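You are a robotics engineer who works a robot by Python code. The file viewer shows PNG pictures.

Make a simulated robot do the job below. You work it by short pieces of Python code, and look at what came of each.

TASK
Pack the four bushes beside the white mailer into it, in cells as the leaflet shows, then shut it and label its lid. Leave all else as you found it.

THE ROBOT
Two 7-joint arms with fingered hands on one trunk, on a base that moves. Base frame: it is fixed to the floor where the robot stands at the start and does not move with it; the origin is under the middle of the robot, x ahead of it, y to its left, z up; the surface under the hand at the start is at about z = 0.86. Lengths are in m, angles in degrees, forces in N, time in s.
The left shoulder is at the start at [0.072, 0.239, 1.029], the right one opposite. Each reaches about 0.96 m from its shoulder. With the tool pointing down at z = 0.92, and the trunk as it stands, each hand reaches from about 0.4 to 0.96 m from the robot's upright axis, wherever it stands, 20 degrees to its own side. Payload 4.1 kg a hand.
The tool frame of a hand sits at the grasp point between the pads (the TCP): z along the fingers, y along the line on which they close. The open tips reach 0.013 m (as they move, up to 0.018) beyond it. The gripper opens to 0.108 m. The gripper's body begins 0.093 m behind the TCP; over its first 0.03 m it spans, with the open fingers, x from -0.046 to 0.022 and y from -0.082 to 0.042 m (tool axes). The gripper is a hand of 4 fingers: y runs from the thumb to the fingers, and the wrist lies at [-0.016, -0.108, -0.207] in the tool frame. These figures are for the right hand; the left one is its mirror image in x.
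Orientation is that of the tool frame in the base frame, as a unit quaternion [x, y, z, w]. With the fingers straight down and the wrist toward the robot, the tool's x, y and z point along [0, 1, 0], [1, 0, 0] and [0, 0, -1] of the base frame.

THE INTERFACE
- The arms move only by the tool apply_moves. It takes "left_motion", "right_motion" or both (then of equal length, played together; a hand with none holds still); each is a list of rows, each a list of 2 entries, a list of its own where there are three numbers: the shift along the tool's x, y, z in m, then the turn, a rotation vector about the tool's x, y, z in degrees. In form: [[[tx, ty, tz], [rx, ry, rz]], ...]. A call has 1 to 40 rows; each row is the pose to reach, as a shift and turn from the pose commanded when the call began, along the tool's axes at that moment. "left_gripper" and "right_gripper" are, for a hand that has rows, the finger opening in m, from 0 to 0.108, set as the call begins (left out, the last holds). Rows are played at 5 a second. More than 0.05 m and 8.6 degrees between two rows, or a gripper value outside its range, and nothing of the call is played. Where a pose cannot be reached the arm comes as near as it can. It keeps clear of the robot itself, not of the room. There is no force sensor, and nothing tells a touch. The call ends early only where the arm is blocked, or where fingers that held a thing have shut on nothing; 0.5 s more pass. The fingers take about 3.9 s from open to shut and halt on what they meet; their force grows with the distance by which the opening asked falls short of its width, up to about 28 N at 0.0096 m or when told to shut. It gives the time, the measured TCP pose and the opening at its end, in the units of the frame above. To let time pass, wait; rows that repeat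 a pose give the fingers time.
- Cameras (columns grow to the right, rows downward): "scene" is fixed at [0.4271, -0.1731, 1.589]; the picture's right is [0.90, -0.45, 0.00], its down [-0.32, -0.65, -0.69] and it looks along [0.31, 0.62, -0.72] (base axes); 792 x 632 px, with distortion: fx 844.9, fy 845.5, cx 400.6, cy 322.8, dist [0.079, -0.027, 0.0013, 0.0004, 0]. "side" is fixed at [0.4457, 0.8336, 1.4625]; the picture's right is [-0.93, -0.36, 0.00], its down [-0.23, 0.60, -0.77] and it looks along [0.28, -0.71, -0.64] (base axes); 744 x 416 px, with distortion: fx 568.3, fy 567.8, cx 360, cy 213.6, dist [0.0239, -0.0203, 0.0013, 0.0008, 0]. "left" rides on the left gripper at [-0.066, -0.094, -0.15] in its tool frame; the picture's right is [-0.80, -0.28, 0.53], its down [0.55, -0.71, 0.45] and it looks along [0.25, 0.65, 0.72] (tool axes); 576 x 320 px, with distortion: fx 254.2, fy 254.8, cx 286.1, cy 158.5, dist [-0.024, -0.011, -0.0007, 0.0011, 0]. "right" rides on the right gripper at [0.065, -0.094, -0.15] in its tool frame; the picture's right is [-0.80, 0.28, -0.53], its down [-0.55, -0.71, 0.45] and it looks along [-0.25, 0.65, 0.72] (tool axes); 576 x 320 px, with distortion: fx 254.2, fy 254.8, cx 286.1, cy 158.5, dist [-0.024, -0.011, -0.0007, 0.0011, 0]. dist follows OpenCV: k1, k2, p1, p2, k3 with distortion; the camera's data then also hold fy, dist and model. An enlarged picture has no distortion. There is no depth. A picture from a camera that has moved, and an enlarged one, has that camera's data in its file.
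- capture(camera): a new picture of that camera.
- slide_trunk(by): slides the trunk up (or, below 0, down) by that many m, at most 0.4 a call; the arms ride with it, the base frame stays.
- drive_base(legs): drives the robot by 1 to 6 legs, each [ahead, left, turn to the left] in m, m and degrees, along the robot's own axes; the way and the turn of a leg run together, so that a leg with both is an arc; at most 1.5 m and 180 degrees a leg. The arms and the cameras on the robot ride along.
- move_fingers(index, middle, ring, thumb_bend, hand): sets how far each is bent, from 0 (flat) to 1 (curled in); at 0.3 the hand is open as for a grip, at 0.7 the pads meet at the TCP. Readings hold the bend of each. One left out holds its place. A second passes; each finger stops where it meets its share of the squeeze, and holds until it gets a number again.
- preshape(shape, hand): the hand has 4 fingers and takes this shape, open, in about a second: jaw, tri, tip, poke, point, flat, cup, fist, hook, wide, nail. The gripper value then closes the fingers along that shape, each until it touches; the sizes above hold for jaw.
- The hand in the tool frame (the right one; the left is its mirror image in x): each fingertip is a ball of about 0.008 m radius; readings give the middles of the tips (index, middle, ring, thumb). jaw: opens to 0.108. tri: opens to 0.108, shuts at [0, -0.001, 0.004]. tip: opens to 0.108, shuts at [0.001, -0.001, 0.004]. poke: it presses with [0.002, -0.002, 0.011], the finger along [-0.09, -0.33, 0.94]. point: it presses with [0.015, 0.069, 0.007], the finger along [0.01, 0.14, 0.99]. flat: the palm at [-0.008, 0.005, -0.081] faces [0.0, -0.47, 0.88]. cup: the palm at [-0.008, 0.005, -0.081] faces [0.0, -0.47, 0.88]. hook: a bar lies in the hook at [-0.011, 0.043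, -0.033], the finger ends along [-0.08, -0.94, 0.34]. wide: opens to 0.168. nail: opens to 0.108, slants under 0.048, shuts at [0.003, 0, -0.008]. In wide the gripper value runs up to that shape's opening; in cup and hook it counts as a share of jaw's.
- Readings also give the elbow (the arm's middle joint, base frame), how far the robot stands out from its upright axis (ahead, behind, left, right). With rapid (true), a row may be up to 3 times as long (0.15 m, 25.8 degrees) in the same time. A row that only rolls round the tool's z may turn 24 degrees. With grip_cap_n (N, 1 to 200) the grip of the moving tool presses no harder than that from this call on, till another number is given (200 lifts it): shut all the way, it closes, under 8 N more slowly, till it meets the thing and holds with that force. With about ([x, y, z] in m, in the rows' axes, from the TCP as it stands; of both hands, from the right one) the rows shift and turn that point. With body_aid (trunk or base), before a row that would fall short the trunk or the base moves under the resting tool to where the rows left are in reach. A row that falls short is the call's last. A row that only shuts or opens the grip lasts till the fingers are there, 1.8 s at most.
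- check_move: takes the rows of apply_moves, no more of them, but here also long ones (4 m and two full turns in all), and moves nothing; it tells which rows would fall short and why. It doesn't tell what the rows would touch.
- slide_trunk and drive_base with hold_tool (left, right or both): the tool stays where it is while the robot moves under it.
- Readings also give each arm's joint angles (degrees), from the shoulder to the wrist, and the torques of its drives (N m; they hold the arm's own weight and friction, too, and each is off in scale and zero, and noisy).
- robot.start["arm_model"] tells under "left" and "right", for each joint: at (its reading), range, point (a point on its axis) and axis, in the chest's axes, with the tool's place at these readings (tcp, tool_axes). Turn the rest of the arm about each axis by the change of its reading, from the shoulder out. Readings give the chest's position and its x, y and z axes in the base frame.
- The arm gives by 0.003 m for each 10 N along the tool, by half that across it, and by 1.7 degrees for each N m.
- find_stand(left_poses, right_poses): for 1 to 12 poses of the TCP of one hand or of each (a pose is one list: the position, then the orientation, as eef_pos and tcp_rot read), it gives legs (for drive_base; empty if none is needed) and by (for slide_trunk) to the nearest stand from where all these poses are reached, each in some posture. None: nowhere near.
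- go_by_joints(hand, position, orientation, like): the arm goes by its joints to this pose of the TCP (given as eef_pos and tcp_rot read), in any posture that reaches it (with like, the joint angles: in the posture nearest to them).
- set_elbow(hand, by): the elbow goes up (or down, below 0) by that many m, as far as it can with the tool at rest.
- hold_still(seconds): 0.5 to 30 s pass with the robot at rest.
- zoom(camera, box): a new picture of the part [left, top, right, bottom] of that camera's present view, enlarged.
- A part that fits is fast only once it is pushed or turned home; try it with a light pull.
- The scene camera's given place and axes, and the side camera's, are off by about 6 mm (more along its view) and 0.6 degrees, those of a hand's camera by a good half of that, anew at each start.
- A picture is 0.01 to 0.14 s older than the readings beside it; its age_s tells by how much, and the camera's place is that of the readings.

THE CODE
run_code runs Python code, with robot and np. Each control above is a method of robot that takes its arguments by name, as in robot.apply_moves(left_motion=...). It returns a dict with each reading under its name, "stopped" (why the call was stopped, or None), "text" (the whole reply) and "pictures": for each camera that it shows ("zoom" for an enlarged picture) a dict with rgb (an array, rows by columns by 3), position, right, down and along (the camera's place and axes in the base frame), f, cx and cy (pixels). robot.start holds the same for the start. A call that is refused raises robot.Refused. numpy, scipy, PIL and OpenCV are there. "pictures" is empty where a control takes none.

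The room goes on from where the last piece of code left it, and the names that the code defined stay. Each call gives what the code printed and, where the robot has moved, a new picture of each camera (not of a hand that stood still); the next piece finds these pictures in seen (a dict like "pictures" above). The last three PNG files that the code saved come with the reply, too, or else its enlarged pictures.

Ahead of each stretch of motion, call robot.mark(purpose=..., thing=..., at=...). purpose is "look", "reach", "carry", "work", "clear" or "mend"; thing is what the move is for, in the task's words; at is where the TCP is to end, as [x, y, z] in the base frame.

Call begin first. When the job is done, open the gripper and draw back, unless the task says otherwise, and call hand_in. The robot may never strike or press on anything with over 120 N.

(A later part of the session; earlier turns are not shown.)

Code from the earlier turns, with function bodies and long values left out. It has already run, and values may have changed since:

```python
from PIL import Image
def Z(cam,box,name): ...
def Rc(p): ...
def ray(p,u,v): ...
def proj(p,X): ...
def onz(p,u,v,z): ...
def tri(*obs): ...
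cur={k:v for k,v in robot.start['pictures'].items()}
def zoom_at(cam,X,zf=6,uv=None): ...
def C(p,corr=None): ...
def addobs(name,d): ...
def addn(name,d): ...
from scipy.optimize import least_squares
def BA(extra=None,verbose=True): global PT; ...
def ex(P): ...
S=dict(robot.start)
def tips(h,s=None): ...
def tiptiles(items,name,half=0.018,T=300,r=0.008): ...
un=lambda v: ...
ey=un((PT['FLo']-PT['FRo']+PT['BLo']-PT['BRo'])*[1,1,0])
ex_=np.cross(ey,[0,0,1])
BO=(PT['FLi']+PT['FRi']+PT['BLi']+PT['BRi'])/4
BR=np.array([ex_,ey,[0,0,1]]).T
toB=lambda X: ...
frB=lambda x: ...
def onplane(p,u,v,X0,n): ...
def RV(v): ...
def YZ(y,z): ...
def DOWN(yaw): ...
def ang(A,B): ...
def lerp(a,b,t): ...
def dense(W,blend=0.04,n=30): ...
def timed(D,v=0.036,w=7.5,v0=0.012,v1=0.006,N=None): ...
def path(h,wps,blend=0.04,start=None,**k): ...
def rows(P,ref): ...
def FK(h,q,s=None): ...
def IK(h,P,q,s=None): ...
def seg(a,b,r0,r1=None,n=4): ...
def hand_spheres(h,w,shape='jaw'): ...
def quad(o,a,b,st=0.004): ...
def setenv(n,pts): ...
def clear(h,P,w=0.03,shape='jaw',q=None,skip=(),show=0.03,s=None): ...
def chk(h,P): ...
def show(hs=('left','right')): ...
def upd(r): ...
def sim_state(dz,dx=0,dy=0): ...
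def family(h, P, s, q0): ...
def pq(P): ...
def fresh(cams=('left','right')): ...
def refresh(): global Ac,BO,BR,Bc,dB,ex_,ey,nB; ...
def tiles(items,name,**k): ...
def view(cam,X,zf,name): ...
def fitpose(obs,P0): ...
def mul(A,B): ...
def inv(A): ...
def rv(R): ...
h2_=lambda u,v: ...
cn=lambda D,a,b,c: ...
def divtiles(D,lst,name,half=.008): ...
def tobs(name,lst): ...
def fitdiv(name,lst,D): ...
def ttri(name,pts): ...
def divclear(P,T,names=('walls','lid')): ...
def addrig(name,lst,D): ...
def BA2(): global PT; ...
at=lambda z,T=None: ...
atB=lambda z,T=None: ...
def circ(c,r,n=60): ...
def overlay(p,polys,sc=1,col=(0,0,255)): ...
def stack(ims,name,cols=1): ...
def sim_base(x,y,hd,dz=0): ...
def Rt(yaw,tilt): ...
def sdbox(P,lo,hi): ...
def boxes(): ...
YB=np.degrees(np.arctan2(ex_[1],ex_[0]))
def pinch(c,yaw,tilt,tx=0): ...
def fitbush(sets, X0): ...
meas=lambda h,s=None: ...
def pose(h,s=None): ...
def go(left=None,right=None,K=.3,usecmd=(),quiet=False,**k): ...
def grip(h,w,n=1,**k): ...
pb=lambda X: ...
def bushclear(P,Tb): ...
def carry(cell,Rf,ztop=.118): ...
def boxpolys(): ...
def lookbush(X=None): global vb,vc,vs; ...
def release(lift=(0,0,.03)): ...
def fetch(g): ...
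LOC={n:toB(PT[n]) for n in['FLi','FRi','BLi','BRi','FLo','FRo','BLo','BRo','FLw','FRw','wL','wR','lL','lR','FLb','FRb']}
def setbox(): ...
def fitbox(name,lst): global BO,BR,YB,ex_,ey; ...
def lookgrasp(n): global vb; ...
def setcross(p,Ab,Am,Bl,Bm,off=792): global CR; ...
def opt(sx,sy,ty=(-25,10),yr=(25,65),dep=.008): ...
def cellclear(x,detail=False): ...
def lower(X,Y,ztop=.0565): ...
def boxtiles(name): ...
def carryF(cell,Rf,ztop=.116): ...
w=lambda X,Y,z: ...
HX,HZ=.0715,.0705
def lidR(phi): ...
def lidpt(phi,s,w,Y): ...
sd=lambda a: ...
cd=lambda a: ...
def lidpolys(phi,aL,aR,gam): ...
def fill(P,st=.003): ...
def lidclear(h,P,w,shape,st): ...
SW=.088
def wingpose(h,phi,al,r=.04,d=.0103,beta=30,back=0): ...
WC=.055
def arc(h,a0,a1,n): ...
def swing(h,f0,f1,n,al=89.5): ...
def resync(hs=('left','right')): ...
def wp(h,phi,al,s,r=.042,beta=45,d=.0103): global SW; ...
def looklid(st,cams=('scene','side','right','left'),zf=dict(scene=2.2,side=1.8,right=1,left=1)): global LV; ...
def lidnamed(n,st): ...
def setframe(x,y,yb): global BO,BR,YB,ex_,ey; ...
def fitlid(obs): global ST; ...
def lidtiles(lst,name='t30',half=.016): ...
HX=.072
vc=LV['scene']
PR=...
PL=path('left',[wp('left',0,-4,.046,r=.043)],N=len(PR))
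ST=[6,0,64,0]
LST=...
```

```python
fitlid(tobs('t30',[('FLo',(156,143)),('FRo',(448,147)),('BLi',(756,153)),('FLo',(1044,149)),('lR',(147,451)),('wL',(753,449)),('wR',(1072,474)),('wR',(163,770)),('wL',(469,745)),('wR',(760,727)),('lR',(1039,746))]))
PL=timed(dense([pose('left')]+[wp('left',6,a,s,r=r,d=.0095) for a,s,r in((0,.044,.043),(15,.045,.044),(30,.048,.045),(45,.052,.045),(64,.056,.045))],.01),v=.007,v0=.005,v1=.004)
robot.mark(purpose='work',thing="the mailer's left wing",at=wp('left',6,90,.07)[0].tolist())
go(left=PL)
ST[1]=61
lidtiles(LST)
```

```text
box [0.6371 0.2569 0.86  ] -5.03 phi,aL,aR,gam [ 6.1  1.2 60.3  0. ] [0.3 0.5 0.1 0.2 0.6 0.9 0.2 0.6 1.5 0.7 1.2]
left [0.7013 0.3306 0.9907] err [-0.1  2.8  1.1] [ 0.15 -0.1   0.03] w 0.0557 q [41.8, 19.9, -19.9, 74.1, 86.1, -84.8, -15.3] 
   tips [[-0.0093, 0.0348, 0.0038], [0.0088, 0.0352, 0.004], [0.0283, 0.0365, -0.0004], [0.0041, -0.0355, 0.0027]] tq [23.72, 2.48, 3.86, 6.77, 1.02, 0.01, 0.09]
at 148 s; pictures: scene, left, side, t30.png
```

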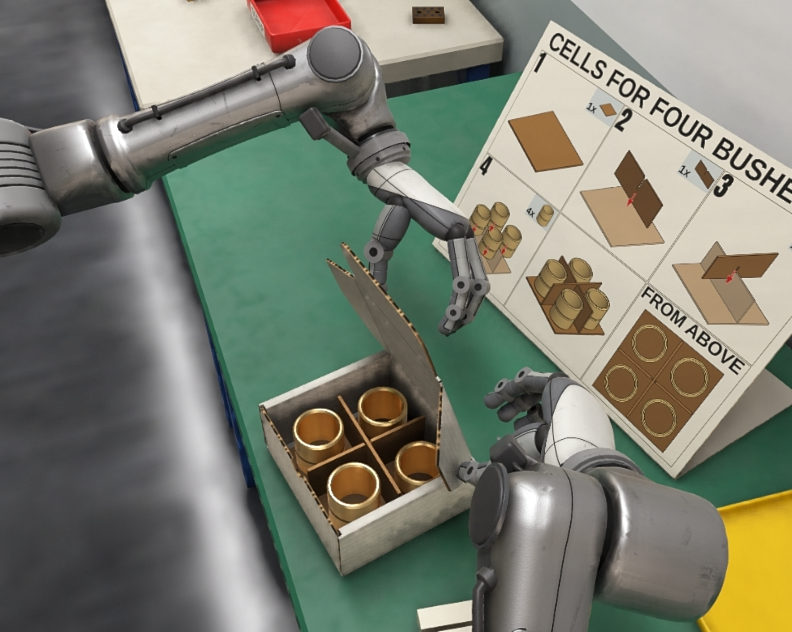

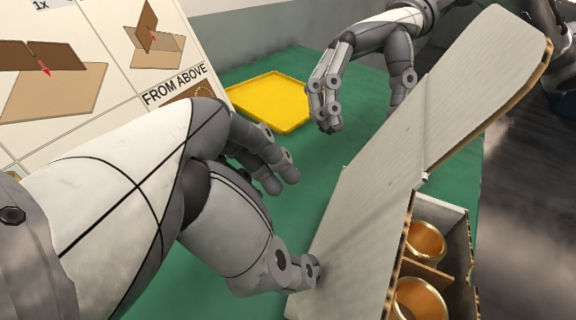

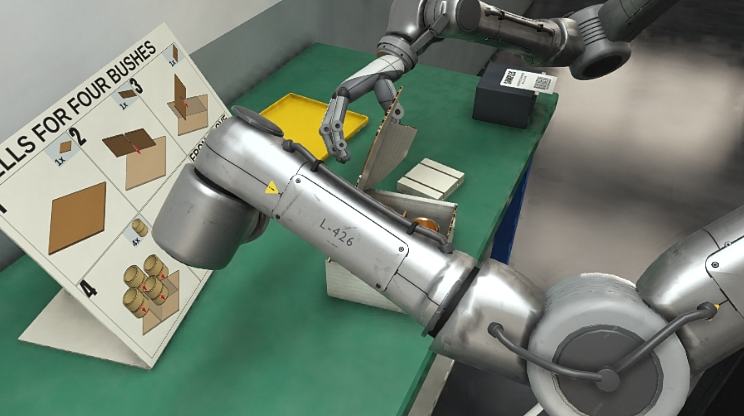

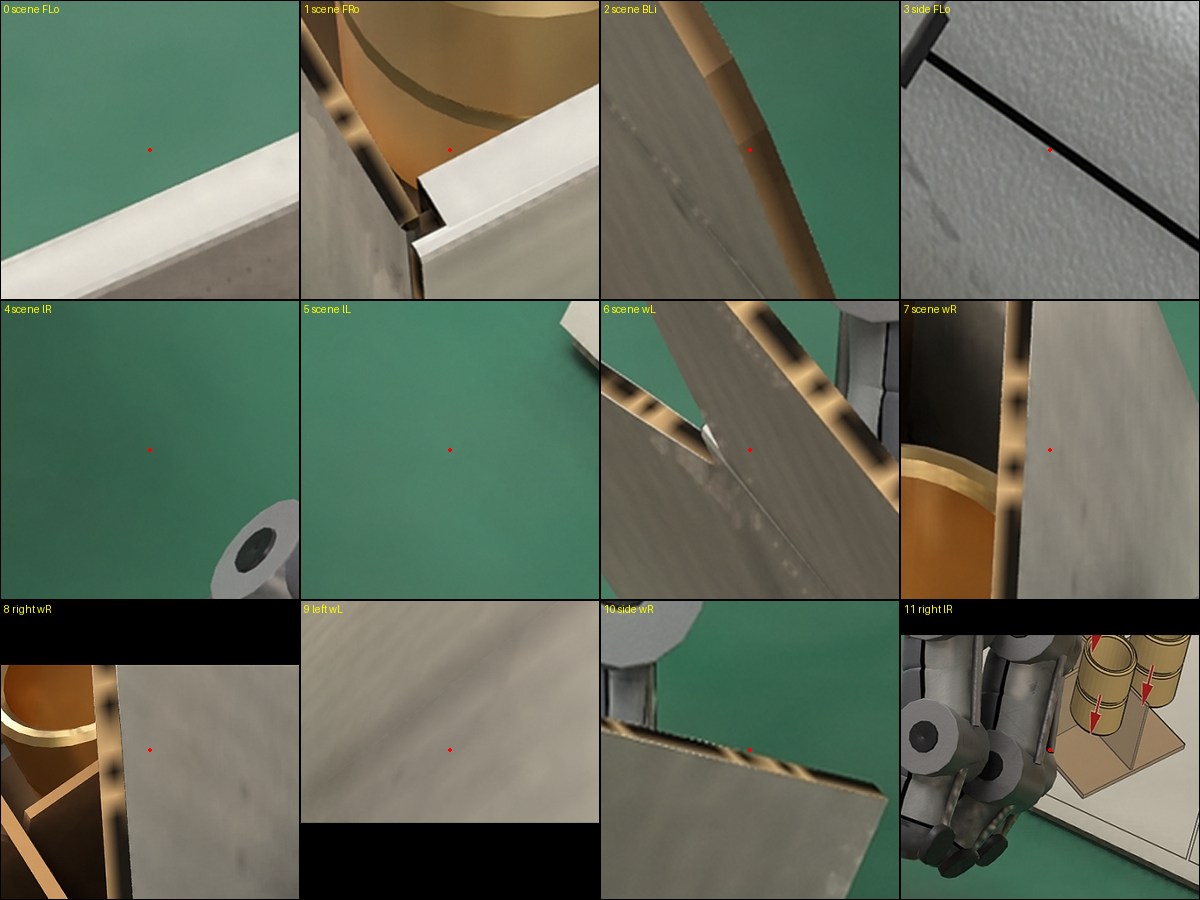

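```python
fresh();sc=robot.capture(camera='scene')['pictures']['scene'];sc['cam']='scene'
ST=[15,5,35,0]
fitlid([('FLo',sc,260,403),('FRo',sc,338,535),('BLo',sc,385,351),('lR',sc,439,379),('wL',sc,327,260),('wR',sc,437,452)])
lidtiles([('scene','FLo'),('scene','FRo'),('scene','BLi'),('side','FRo'),('scene','lR'),('scene','lL'),('scene','wL'),('scene','wR'),('right','wR'),('right','wL'),('side','wR'),('left','lL')])
```

```text
box [0.6151 0.2624 0.86  ] 4.67 phi,aL,aR,gam [15.2 10.2 43.6  0. ] [2.8 1.  5.5 3.8 2.1 5.8]
at 148 s; pictures: t30.png
```

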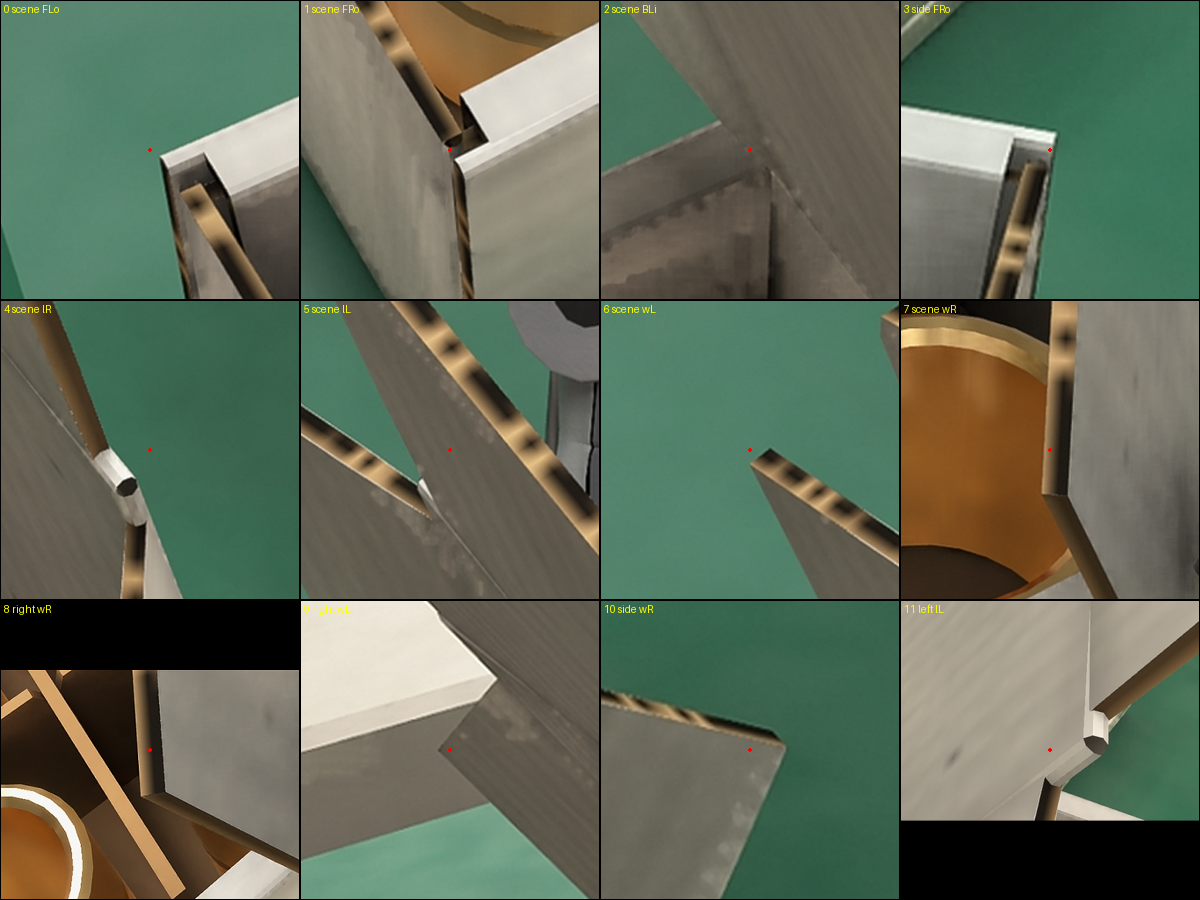

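```python
fitlid(tobs('t30',[('FLo',(162,159)),('FRo',(456,162)),('BLi',(767,170)),('FRo',(1056,135)),('lR',(126,487)),('wL',(761,456)),('wR',(1055,494)),('wR',(153,795)),('wR',(781,740)),('lL',(1095,744))]))
def toLid(X):
    q=(toB(X)-[HX,0,HZ])@lidR(ST[0]);return np.c_[q[:,2],-q[:,0],q[:,1]]
def wingstate():
    for h,sg,a in(('left',1,ST[1]),('right',-1,ST[2])):
        T=toLid(tips(h));s,w,Y=T[3];y=sg*Y-.071
        print(h,'thumb s,r,d',np.round(np.array([s,w*sd(a)+y*cd(a),-w*cd(a)+y*sd(a)])*1000,1),'fingers s,w,Y',np.round(T[:3]*1000).tolist())
wingstate()
print('table edge at box',onz(C(sc),248,440,.86),'front corners',frB(LOC['FLb']),frB(LOC['FRb']))
va=zoom_at('right',tips('right')[3],zf=3);vb=zoom_at('left',tips('left')[3],zf=3);vc=zoom_at('scene',tips('right')[3],zf=6)
stack([Image.fromarray(v['rgb']) for v in(va,vb)]+[Image.fromarray(vc['rgb']).crop((108,156,684,476))],'a',3)
```

```text
box [0.6151 0.2599 0.86  ] 4.39 phi,aL,aR,gam [16.9  6.8 41.4  0. ] [0.5 0.7 0.4 0.5 0.4 0.7 0.2 0.4 0.9 1.6]
left thumb s,r,d [50.4 16.5 14.4] fingers s,w,Y [[53.0, -52.0, 30.0], [38.0, -59.0, 38.0], [25.0, -71.0, 48.0]]
right thumb s,r,d [61.  38.9 11.4] fingers s,w,Y [[56.0, -39.0, -65.0], [42.0, -43.0, -76.0], [30.0, -49.0, -89.0]]
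table edge at box [0.5215 0.3539 0.86  ] front corners [0.5356 0.3361 0.8614] [0.5482 0.1723 0.8613]
at 148 s; pictures: a.png
```

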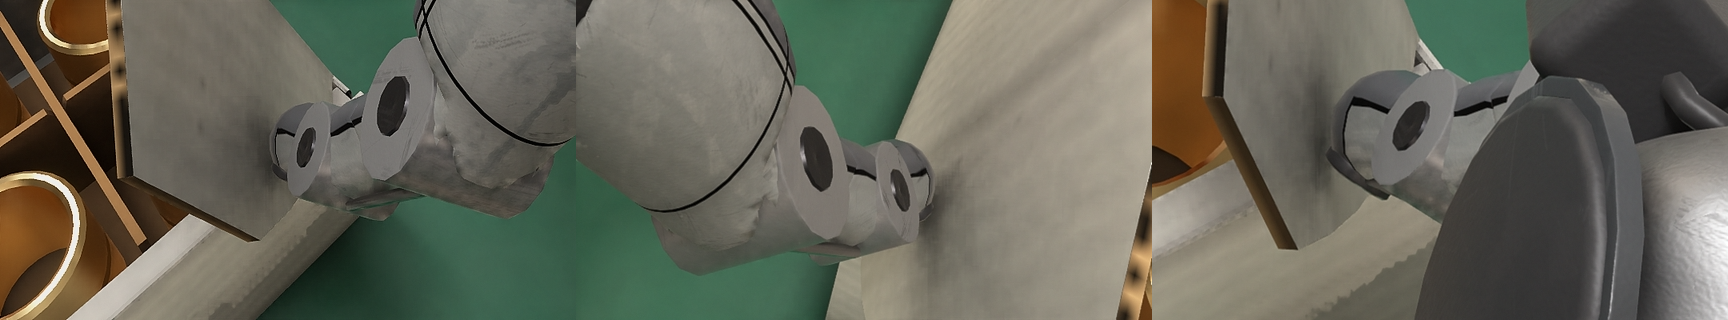

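```python
print(S['right_fingertips'][3])
PR=timed(dense([pose('right')]+[wp('right',f,a,s,r=r,d=.009) for f,a,s,r in((15,52,.063,.042),(12,66,.066,.044),(10,80,.068,.045),(9,92,.07,.045))],.01),v=.006,v0=.004,v1=.004)
PL=path('left',[(pose('left')[0]+ex_*.016,pose('left')[1]),wp('left',5,-22,.048,r=.044)],N=len(PR),blend=.01)
print(lidclear('right',PR[-1],WC,'jaw',(9,0,92,0)))
robot.mark(purpose='work',thing="the mailer's right wing",at=PR[-1][0].tolist())
go(right=PR,left=PL)
ST=[9,0,90,0]
LST=[('scene','FLo'),('scene','FRo'),('scene','BLi'),('side','FRo'),('scene','lR'),('side','lR'),('scene','wL'),('scene','wR'),('right','wR'),('left','wL'),('side','wR'),('left','lL')]
lidtiles(LST)
```

```text
[-0.0024, -0.035, 0.0023]
{'lid': (-4.6, 'i2'), 'wR': (-1.6, 't2')}
left [0.7313 0.353  0.9879] err [ 1.5 -0.9  0.6] [ 0.03 -0.06 -0.09] w 0.0547 q [42.2, 20.5, -17.9, 71.1, 83.6, -79.9, -11.9] 
   tips [[-0.0093, 0.0348, 0.0038], [0.0088, 0.0352, 0.004], [0.0283, 0.0365, -0.0004], [0.0025, -0.0348, 0.0022]] tq [26.01, 4.23, 5.12, 7.02, 0.58, 0.59, -0.06]
right [0.6641 0.2085 1.0003] err [ 1.2  0.5 -0.9] [ 0.26 -0.03  0.17] w 0.0509 q [19.0, 28.1, -24.5, 114.0, 60.6, -61.9, 22.7] 
   tips [[0.0084, 0.0339, 0.0035], [-0.0099, 0.0333, 0.0035], [-0.027, 0.0282, 0.0004], [-0.0024, -0.035, 0.0023]] tq [20.89, 1.89, 6.63, 6.88, 0.35, 1.27, 0.04]
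at 151 s; pictures: scene, right, left, side, t30.png
```

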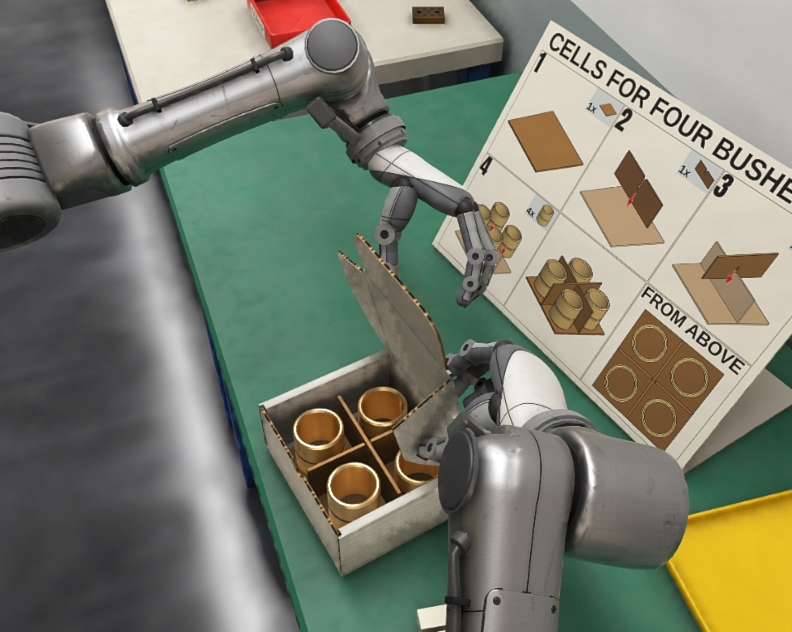

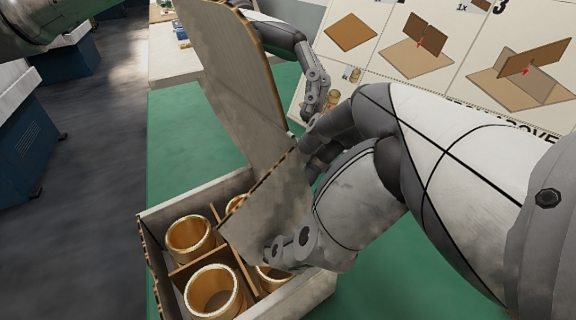

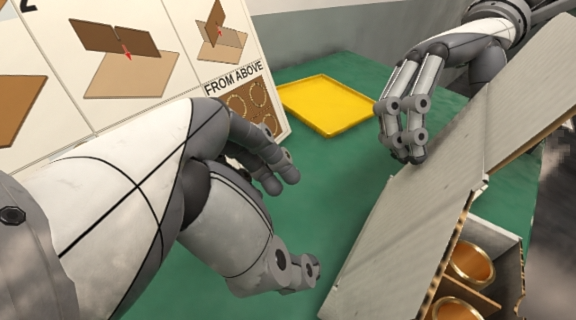

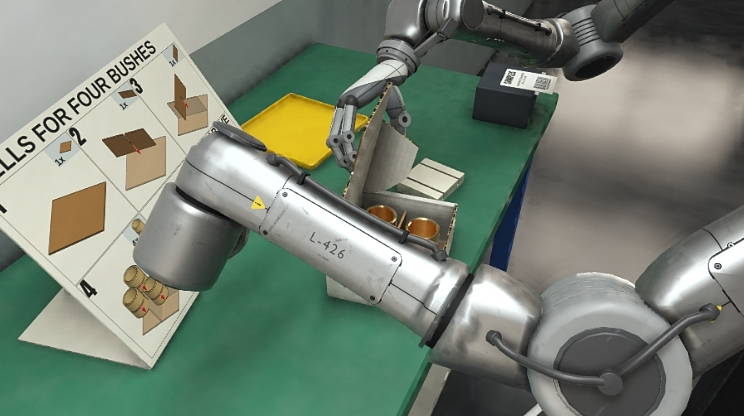

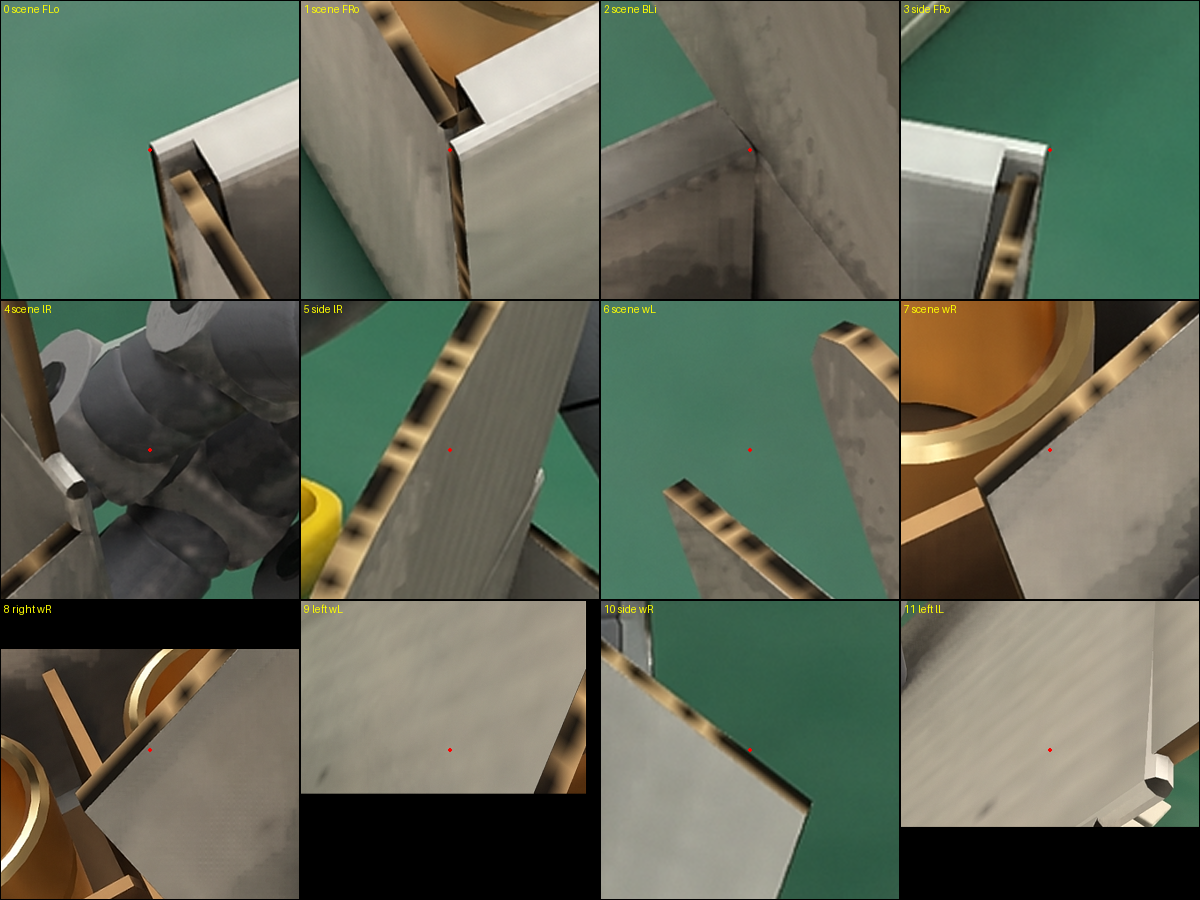

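```python
fitlid(tobs('t30',[('FLo',(151,146)),('FRo',(451,145)),('BLi',(754,150)),('FRo',(1048,147)),('lR',(77,490)),('wL',(673,485)),('wR',(981,489)),('wR',(82,802)),('wR',(808,808)),('lL',(1158,787))]))
wingstate();print(S['right_bend'])
va=zoom_at('left',tips('right')[1],zf=3);vb=zoom_at('side',tips('right')[1],zf=5)
stack([overlay(va,[],1.3),overlay(vb,[])],'a',2)
```

```text
box [0.615  0.2599 0.86  ] 4.34 phi,aL,aR,gam [12.9  1.4 92.2  0. ] [0.4 0.6 0.4 0.5 0.8 0.8 0.3 1.2 0.8 2.5]
left thumb s,r,d [44.8 35.  35.3] fingers s,w,Y [[45.0, -83.0, 56.0], [31.0, -89.0, 65.0], [19.0, -100.0, 78.0]]
right thumb s,r,d [73.3 38.4  7.9] fingers s,w,Y [[77.0, -10.0, -27.0], [63.0, -17.0, -38.0], [53.0, -21.0, -52.0]]
[0.51, 0.52, 0.55, 0.51]
at 151 s; pictures: a.png
```

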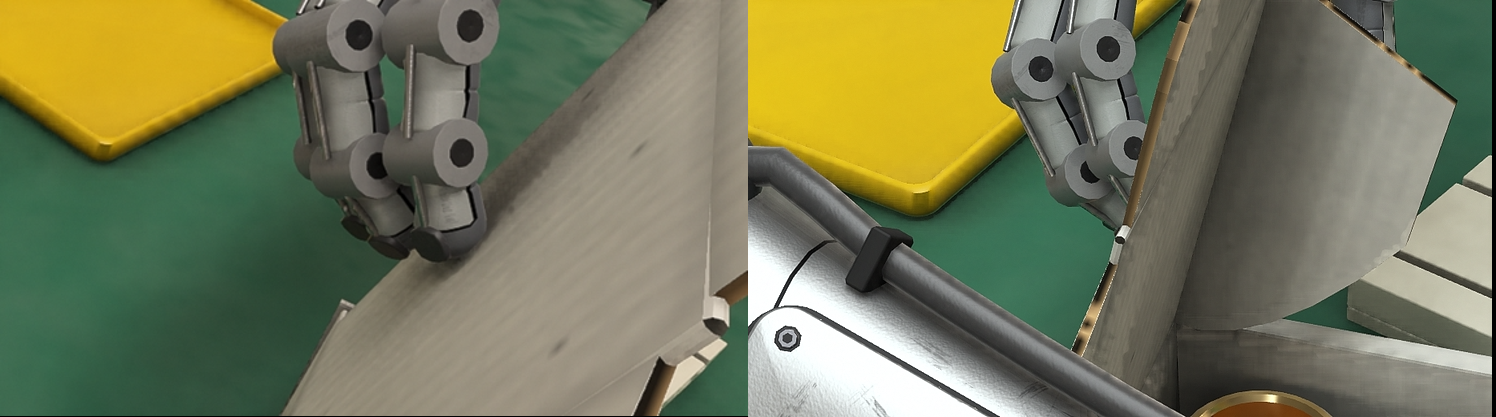

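```python
PR=timed(dense([pose('right')]+[wp('right',10,a,.072,r=.042,d=.008) for a in(100,108,116)],.01),v=.006,v0=.004,v1=.003)
print(lidclear('right',PR[-1],WC,'jaw',(11,0,116,0)))
go(right=PR)
ST=[12,1,116,0];lidtiles([('scene','wR'),('side','wR'),('right','wR'),('scene','FLo')],'t31')
robot.mark(purpose='clear',thing="the mailer's right wing",at=wp('right',10,58,.072,r=.05,d=.012)[0].tolist())
PR=timed(dense([pose('right'),wp('right',10,90,.072,r=.042,d=.009),wp('right',10,58,.072,r=.05,d=.012)],.01),v=.012,v0=.006,v1=.008)
go(right=PR)
ST=[10,1,92,0];lidtiles([('scene','wR'),('side','wR'),('right','wR'),('scene','FLo'),('scene','lR'),('scene','wL'),('scene','FRo'),('left','lL')])
```

```text
{'lid': (0.8, 'i2'), 'wR': (-3.6, 't2')}
right [0.6629 0.2256 1.0035] err [-0.8 -1.1  0.2] [ 0.15  0.13 -0.08] w 0.052 q [20.2, 26.2, -25.9, 113.5, 57.7, -61.7, 24.1] 
   tips [[0.0081, 0.0331, 0.0043], [-0.0099, 0.0333, 0.0035], [-0.027, 0.0282, 0.0004], [-0.0043, -0.036, 0.0034]] tq [20.51, 1.46, 6.2, 6.61, -0.14, 1.52, 0.11]
right [0.6711 0.1795 1.004 ] err [-1.3  0.2 -0.2] [ 0.25  0.09 -0.12] w 0.0536 q [17.9, 31.3, -22.2, 114.7, 64.1, -61.4, 20.5] 
   tips [[0.0083, 0.0353, 0.0054], [-0.0099, 0.0349, 0.0042], [-0.0285, 0.0357, -0.0003], [-0.0036, -0.0345, 0.003]] tq [18.85, 3.48, 8.28, 5.91, -0.36, 1.11, -0.01]
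at 155 s; pictures: scene, right, side, t31.png, t30.png
```

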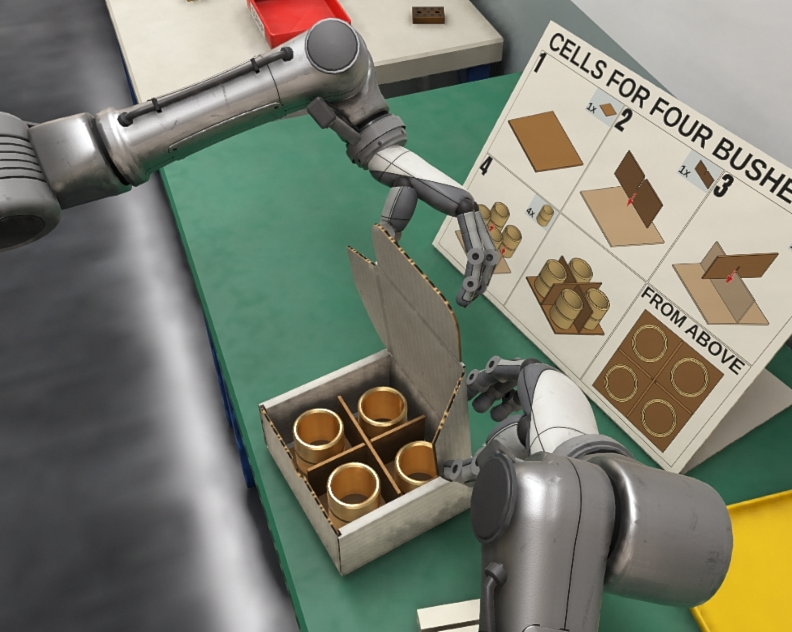

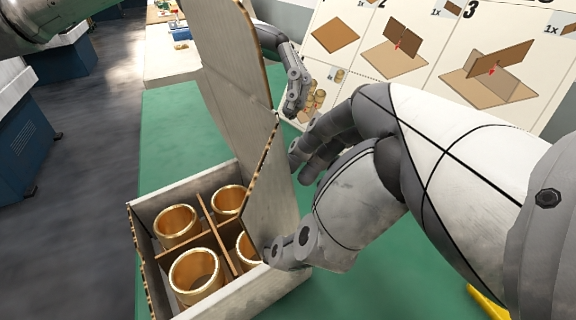

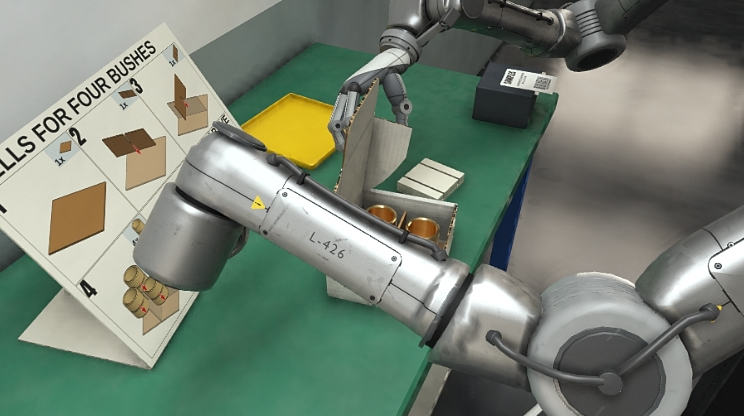

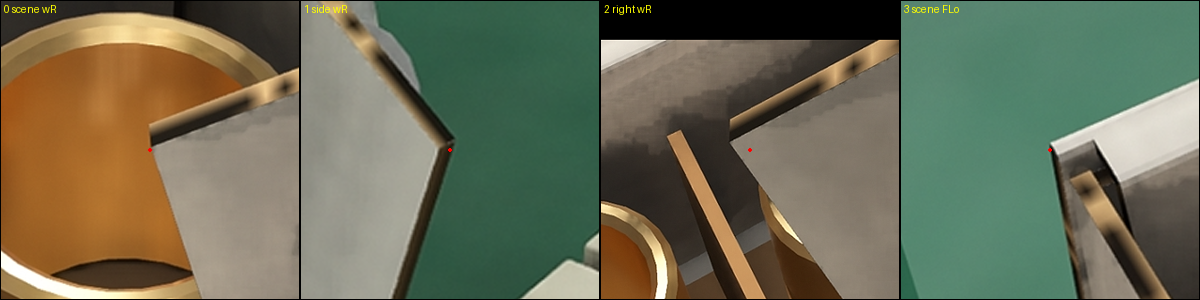

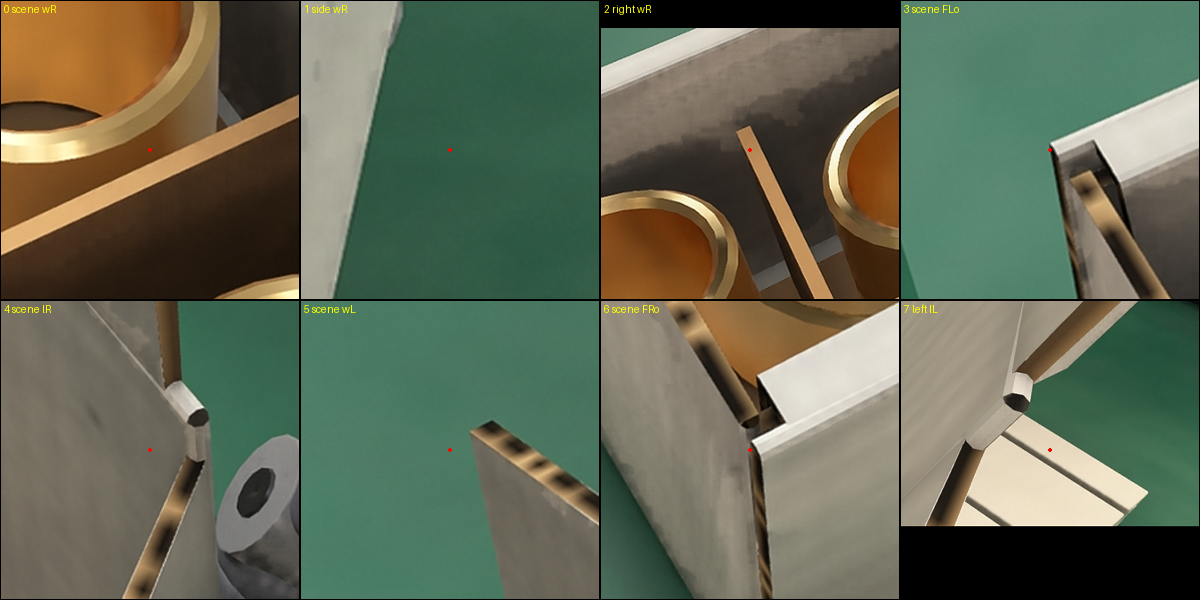

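```python
ob=tobs('t30',[('FLo',(1052,146)),('lR',(198,417)),('wL',(481,427)),('FRo',(754,444))])
ST=[7.5,1,58,0];lidtiles([('scene','wR'),('side','wR'),('right','wR')],'t31')
va=zoom_at('right',tips('right')[3],zf=3);vc=zoom_at('scene',tips('right')[3],zf=6)
stack([overlay(va,[],1.3),Image.fromarray(vc['rgb']).crop((0,108,748,524))],'a',2)
```

```text
at 155 s; pictures: t31.png, a.png
```

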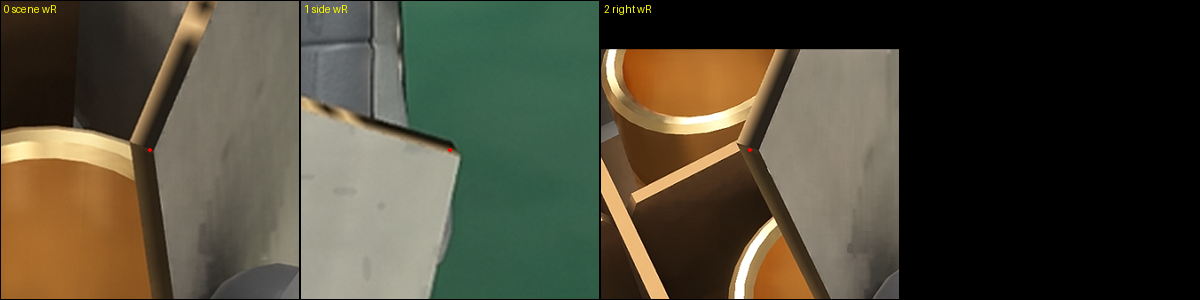

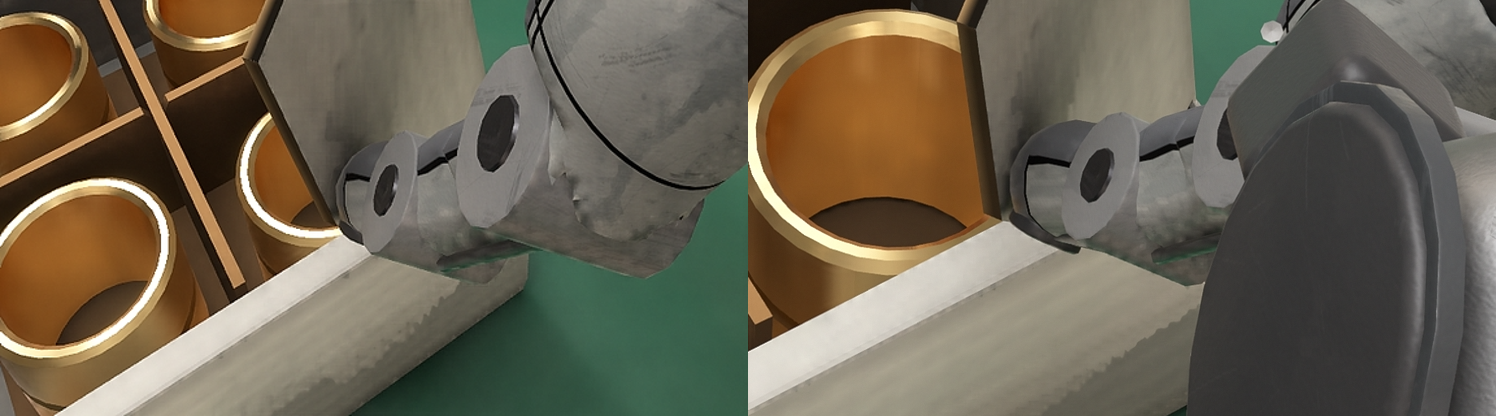

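```python
fitlid(ob+tobs('t31',[('wR',(141,145)),('wR',(456,149)),('wR',(748,146))]))
setenv('lid',[fill(p) for a in(35,48,58) for p in lidpolys(6,1,a,0)])
def frontpose(gap,Yc=.026,z=.036,frame=None):
    R=YZ([0,1,0],[sd(50),0,-cd(50)]);T=np.array(S['right_fingertips'])
    a,b=R@T[2],R@T[3];R=RV([0,0,np.degrees(np.arctan2(a[0]-b[0]-.001,a[1]-b[1]))])@R
    b=R@T[3];p=np.array([-.073-.0085-gap,Yc-.035,z])-b
    O,Rb=frame or(BO,BR);return O+Rb@p,Rb@R
f0=frontpose(.014);print(f0[0],np.round(toB(f0[0]+np.array(S['right_fingertips'])@f0[1].T)*1000))
TG=(np.array([.636,.259,.86]),RV([0,0,-2.5]));f1=frontpose(0,frame=TG)
p,R=pose('right')
PR=path('right',[(p+[.005,-.10,.005],R,.04),(np.array([.545,.095,1.0]),lerp((p,R),f0,.2)[1],.05),(f0[0]+[-.01,-.03,.07],lerp((p,R),f0,.85)[1],.03),f0],v=.03)
clear('right',PR,WC,show=.06);q=S['right_joint angles']
for P in PR:q,e=IK('right',P,q);print(np.round(q),np.round(FK('right',q)[2][3],2))
chk('right',PR+[f1])
```

```text
box [0.6153 0.2603 0.86  ] 4.33 phi,aL,aR,gam [ 7.6  1.8 58.5  0. ] [0.1 0.3 0.4 0.4 0.4 1.  0.3]
[0.5077 0.2764 0.8952] [[-113.   59.   25.]
 [-103.   60.   40.]
 [ -95.   62.   57.]
 [ -96.   -9.   36.]]
right 21 rows; ik err 0.0000 q [  4.  21. -66. 116. -19. -46. -26.] elbow [ 0.3  -0.18  0.99] {'walls': (14, 20, 'r2'), 'lid': (-2, 0, 't2'), 'disp': (59, 0, 'forearm'), 'table': (27, 20, 't2')}
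[ 18.  33. -21. 114.  66. -62.  19.] [ 0.42 -0.24  1.06]
[ 16.  35. -19. 115.  69. -62.  17.] [ 0.42 -0.25  1.06]
[ 14.  38. -17. 115.  73. -62.  15.] [ 0.41 -0.27  1.07]
[ 11.  40. -15. 118.  75. -62.  12.] [ 0.39 -0.3   1.07]
[  8.  41. -15. 124.  71. -61.  12.] [ 0.37 -0.31  1.07]
[  5.  41. -17. 129.  66. -61.  11.] [ 0.35 -0.31  1.07]
[  2.  41. -19. 134.  60. -60.  10.] [ 0.33 -0.32  1.06]
[  0.  39. -23. 138.  52. -61.   8.] [ 0.32 -0.31  1.05]
[ -0.  37. -28. 140.  44. -62.   6.] [ 0.31 -0.3   1.04]
[  0.  35. -33. 141.  36. -63.   2.] [ 0.31 -0.29  1.04]
[  1.  33. -38. 141.  28. -63.  -1.] [ 0.31 -0.27  1.03]
[  2.  31. -43. 141.  21. -64.  -5.] [ 0.31 -0.26  1.02]
[  3.  29. -47. 139.  14. -64.  -9.] [ 0.31 -0.24  1.01]
[  3.  27. -52. 138.   7. -63. -12.] [ 0.31 -0.23  1.01]
[  4.  25. -56. 136.   1. -63. -16.] [ 0.31 -0.21  1.  ]
[  5.  23. -60. 133.  -5. -61. -19.] [ 0.31 -0.2   1.  ]
[  5.  22. -63. 128. -11. -57. -23.] [ 0.31 -0.19  1.  ]
[  5.  22. -65. 123. -14. -53. -24.] [ 0.3  -0.19  0.99]
[  4.  21. -66. 120. -17. -50. -25.] [ 0.3  -0.19  0.99]
[  4.  21. -66. 117. -18. -48. -26.] [ 0.3  -0.19  0.99]
[  4.  21. -66. 116. -19. -46. -26.] [ 0.3  -0.18  0.99]
every row is in reach
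right fingertips at the last pose, as now bent (base frame): [[0.54, 0.323, 0.886], [0.551, 0.324, 0.9], [0.559, 0.326, 0.916], [0.554, 0.254, 0.895]]
at 155 s; pictures: scene, side
```

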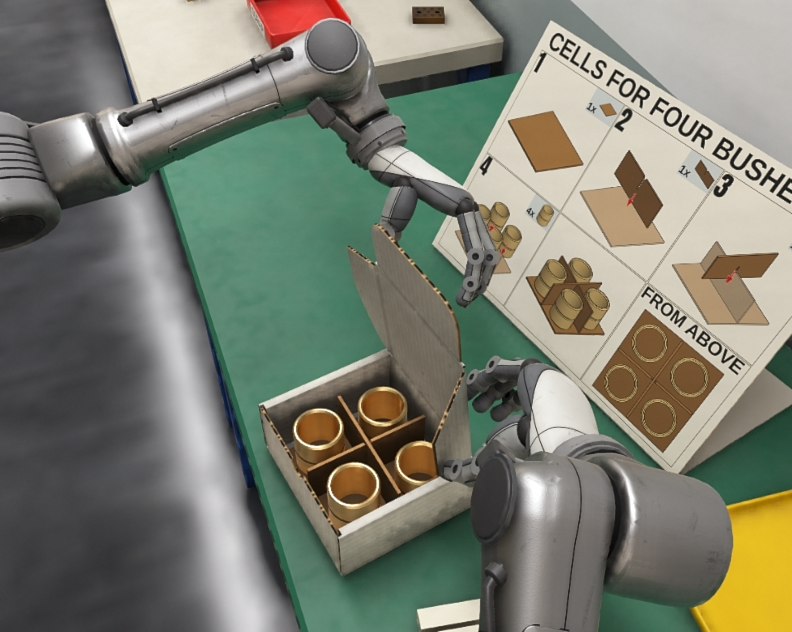

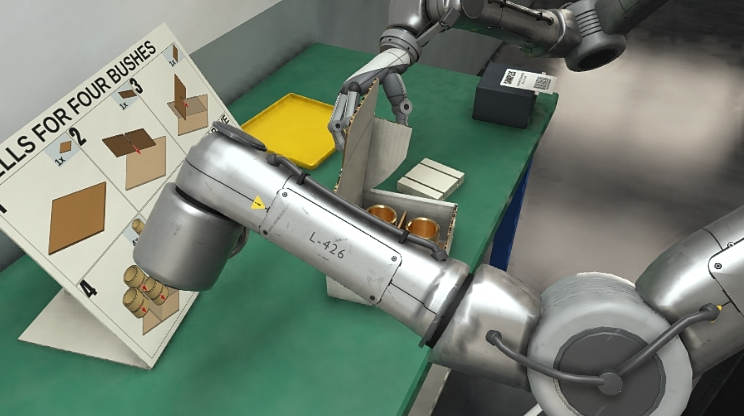

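```python
setenv('lid',[fill(p) for a in(0,15,30) for p in lidpolys(4,1,a,0)])
clear('right',PR[4:],WC,show=.06)
robot.mark(purpose='mend',thing='mailer that slid toward the table edge',at=f1[0].tolist())
go(right=PR)
sc=robot.capture(camera='scene')['pictures']['scene'];sc['cam']='scene'
looklid((6,1,45,0),cams=('scene','side'))
```

```text
right 17 rows; ik err 0.0000 q [  4.  21. -66. 115. -20. -46. -26.] elbow [ 0.3  -0.19  0.99] {'walls': (14, 16, 'r2'), 'lid': (18, 0, 'i2'), 'table': (27, 16, 't2')}
right [0.5076 0.2777 0.8946] err [-0.1  1.3 -0.6] [-0.3   0.14 -0.22] w 0.0543 q [3.8, 20.1, -66.0, 115.6, -19.5, -46.6, -26.8] 
   tips [[0.0083, 0.0353, 0.0054], [-0.0099, 0.0349, 0.0042], [-0.0268, 0.036, -0.0009], [-0.0036, -0.0345, 0.003]] tq [8.54, -1.63, 3.53, 7.56, -1.44, 1.06, 0.08]
at 160 s; pictures: scene, right, side, a.png
```

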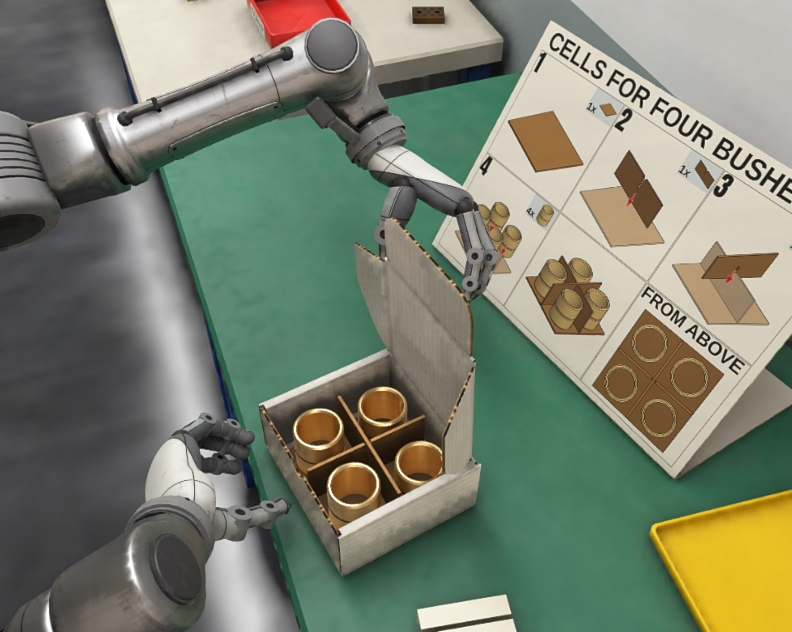

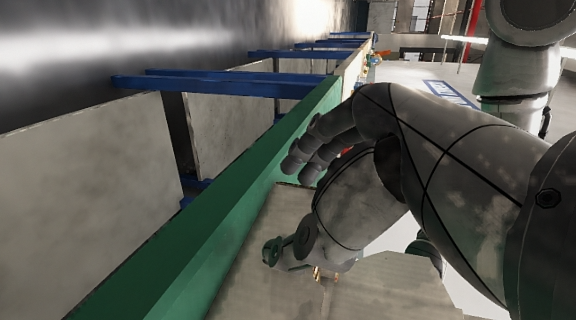

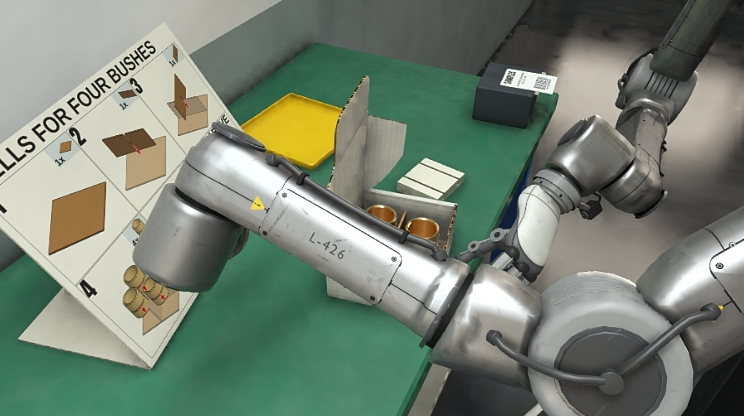

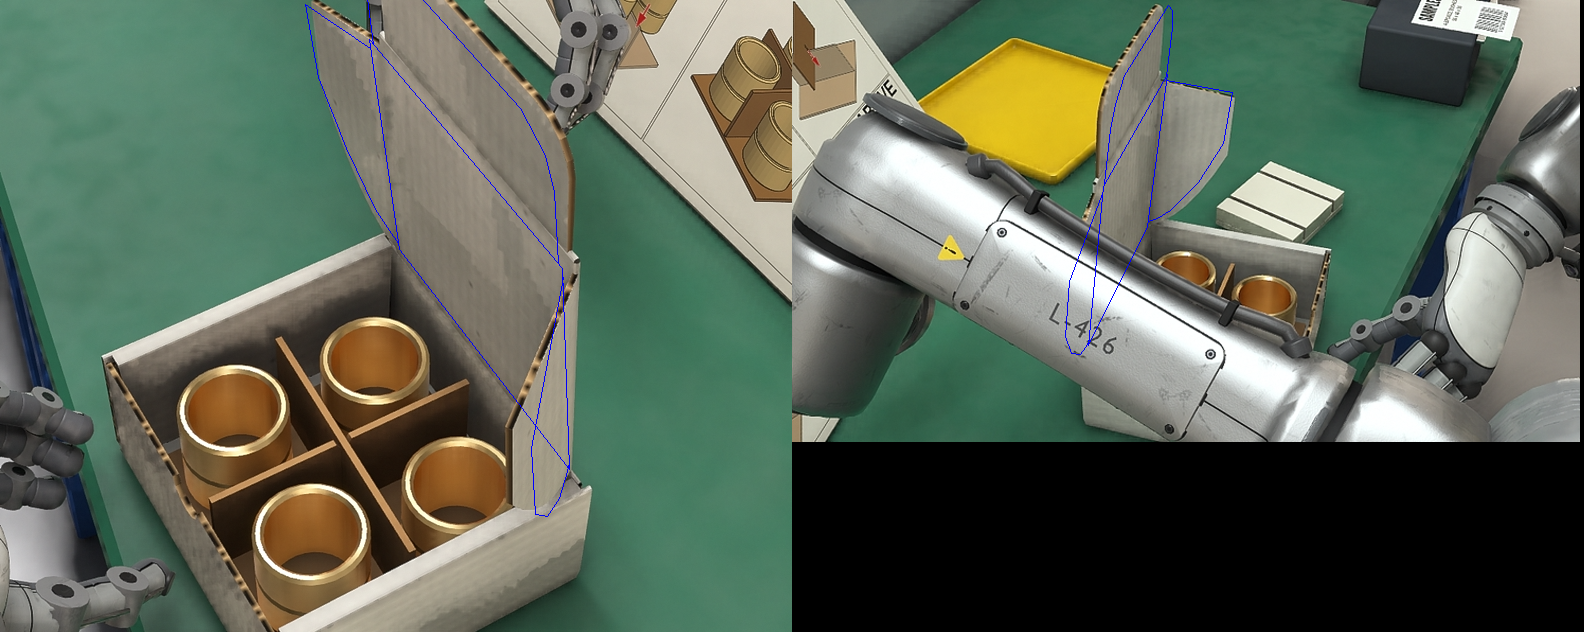

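```python
PR=path('right',[frontpose(0),f1],v=.007,v0=.006,v1=.003,blend=.004)
go(right=PR)
setframe(.635,.259,-2);ST=[10,12,58,0]
LST=[('scene','FLo'),('scene','FRo'),('scene','BRo'),('side','FRo'),('scene','lR'),('scene','wL'),('left','wL'),('left','lL')]
lidtiles(LST,half=.02)
```

```text
right [0.5433 0.2891 0.8965] err [-1.8  1.9  1.3] [0.05 0.21 0.42] w 0.055 q [4.9, 15.4, -62.2, 110.9, -21.6, -48.2, -24.5] 
   tips [[0.0083, 0.0353, 0.0054], [-0.0099, 0.0349, 0.0042], [-0.0266, 0.0346, 0.0002], [-0.0032, -0.0361, 0.0037]] tq [11.71, -2.48, 8.19, 7.4, -2.63, 0.76, -0.05]
at 162 s; pictures: scene, right, side, t30.png
```

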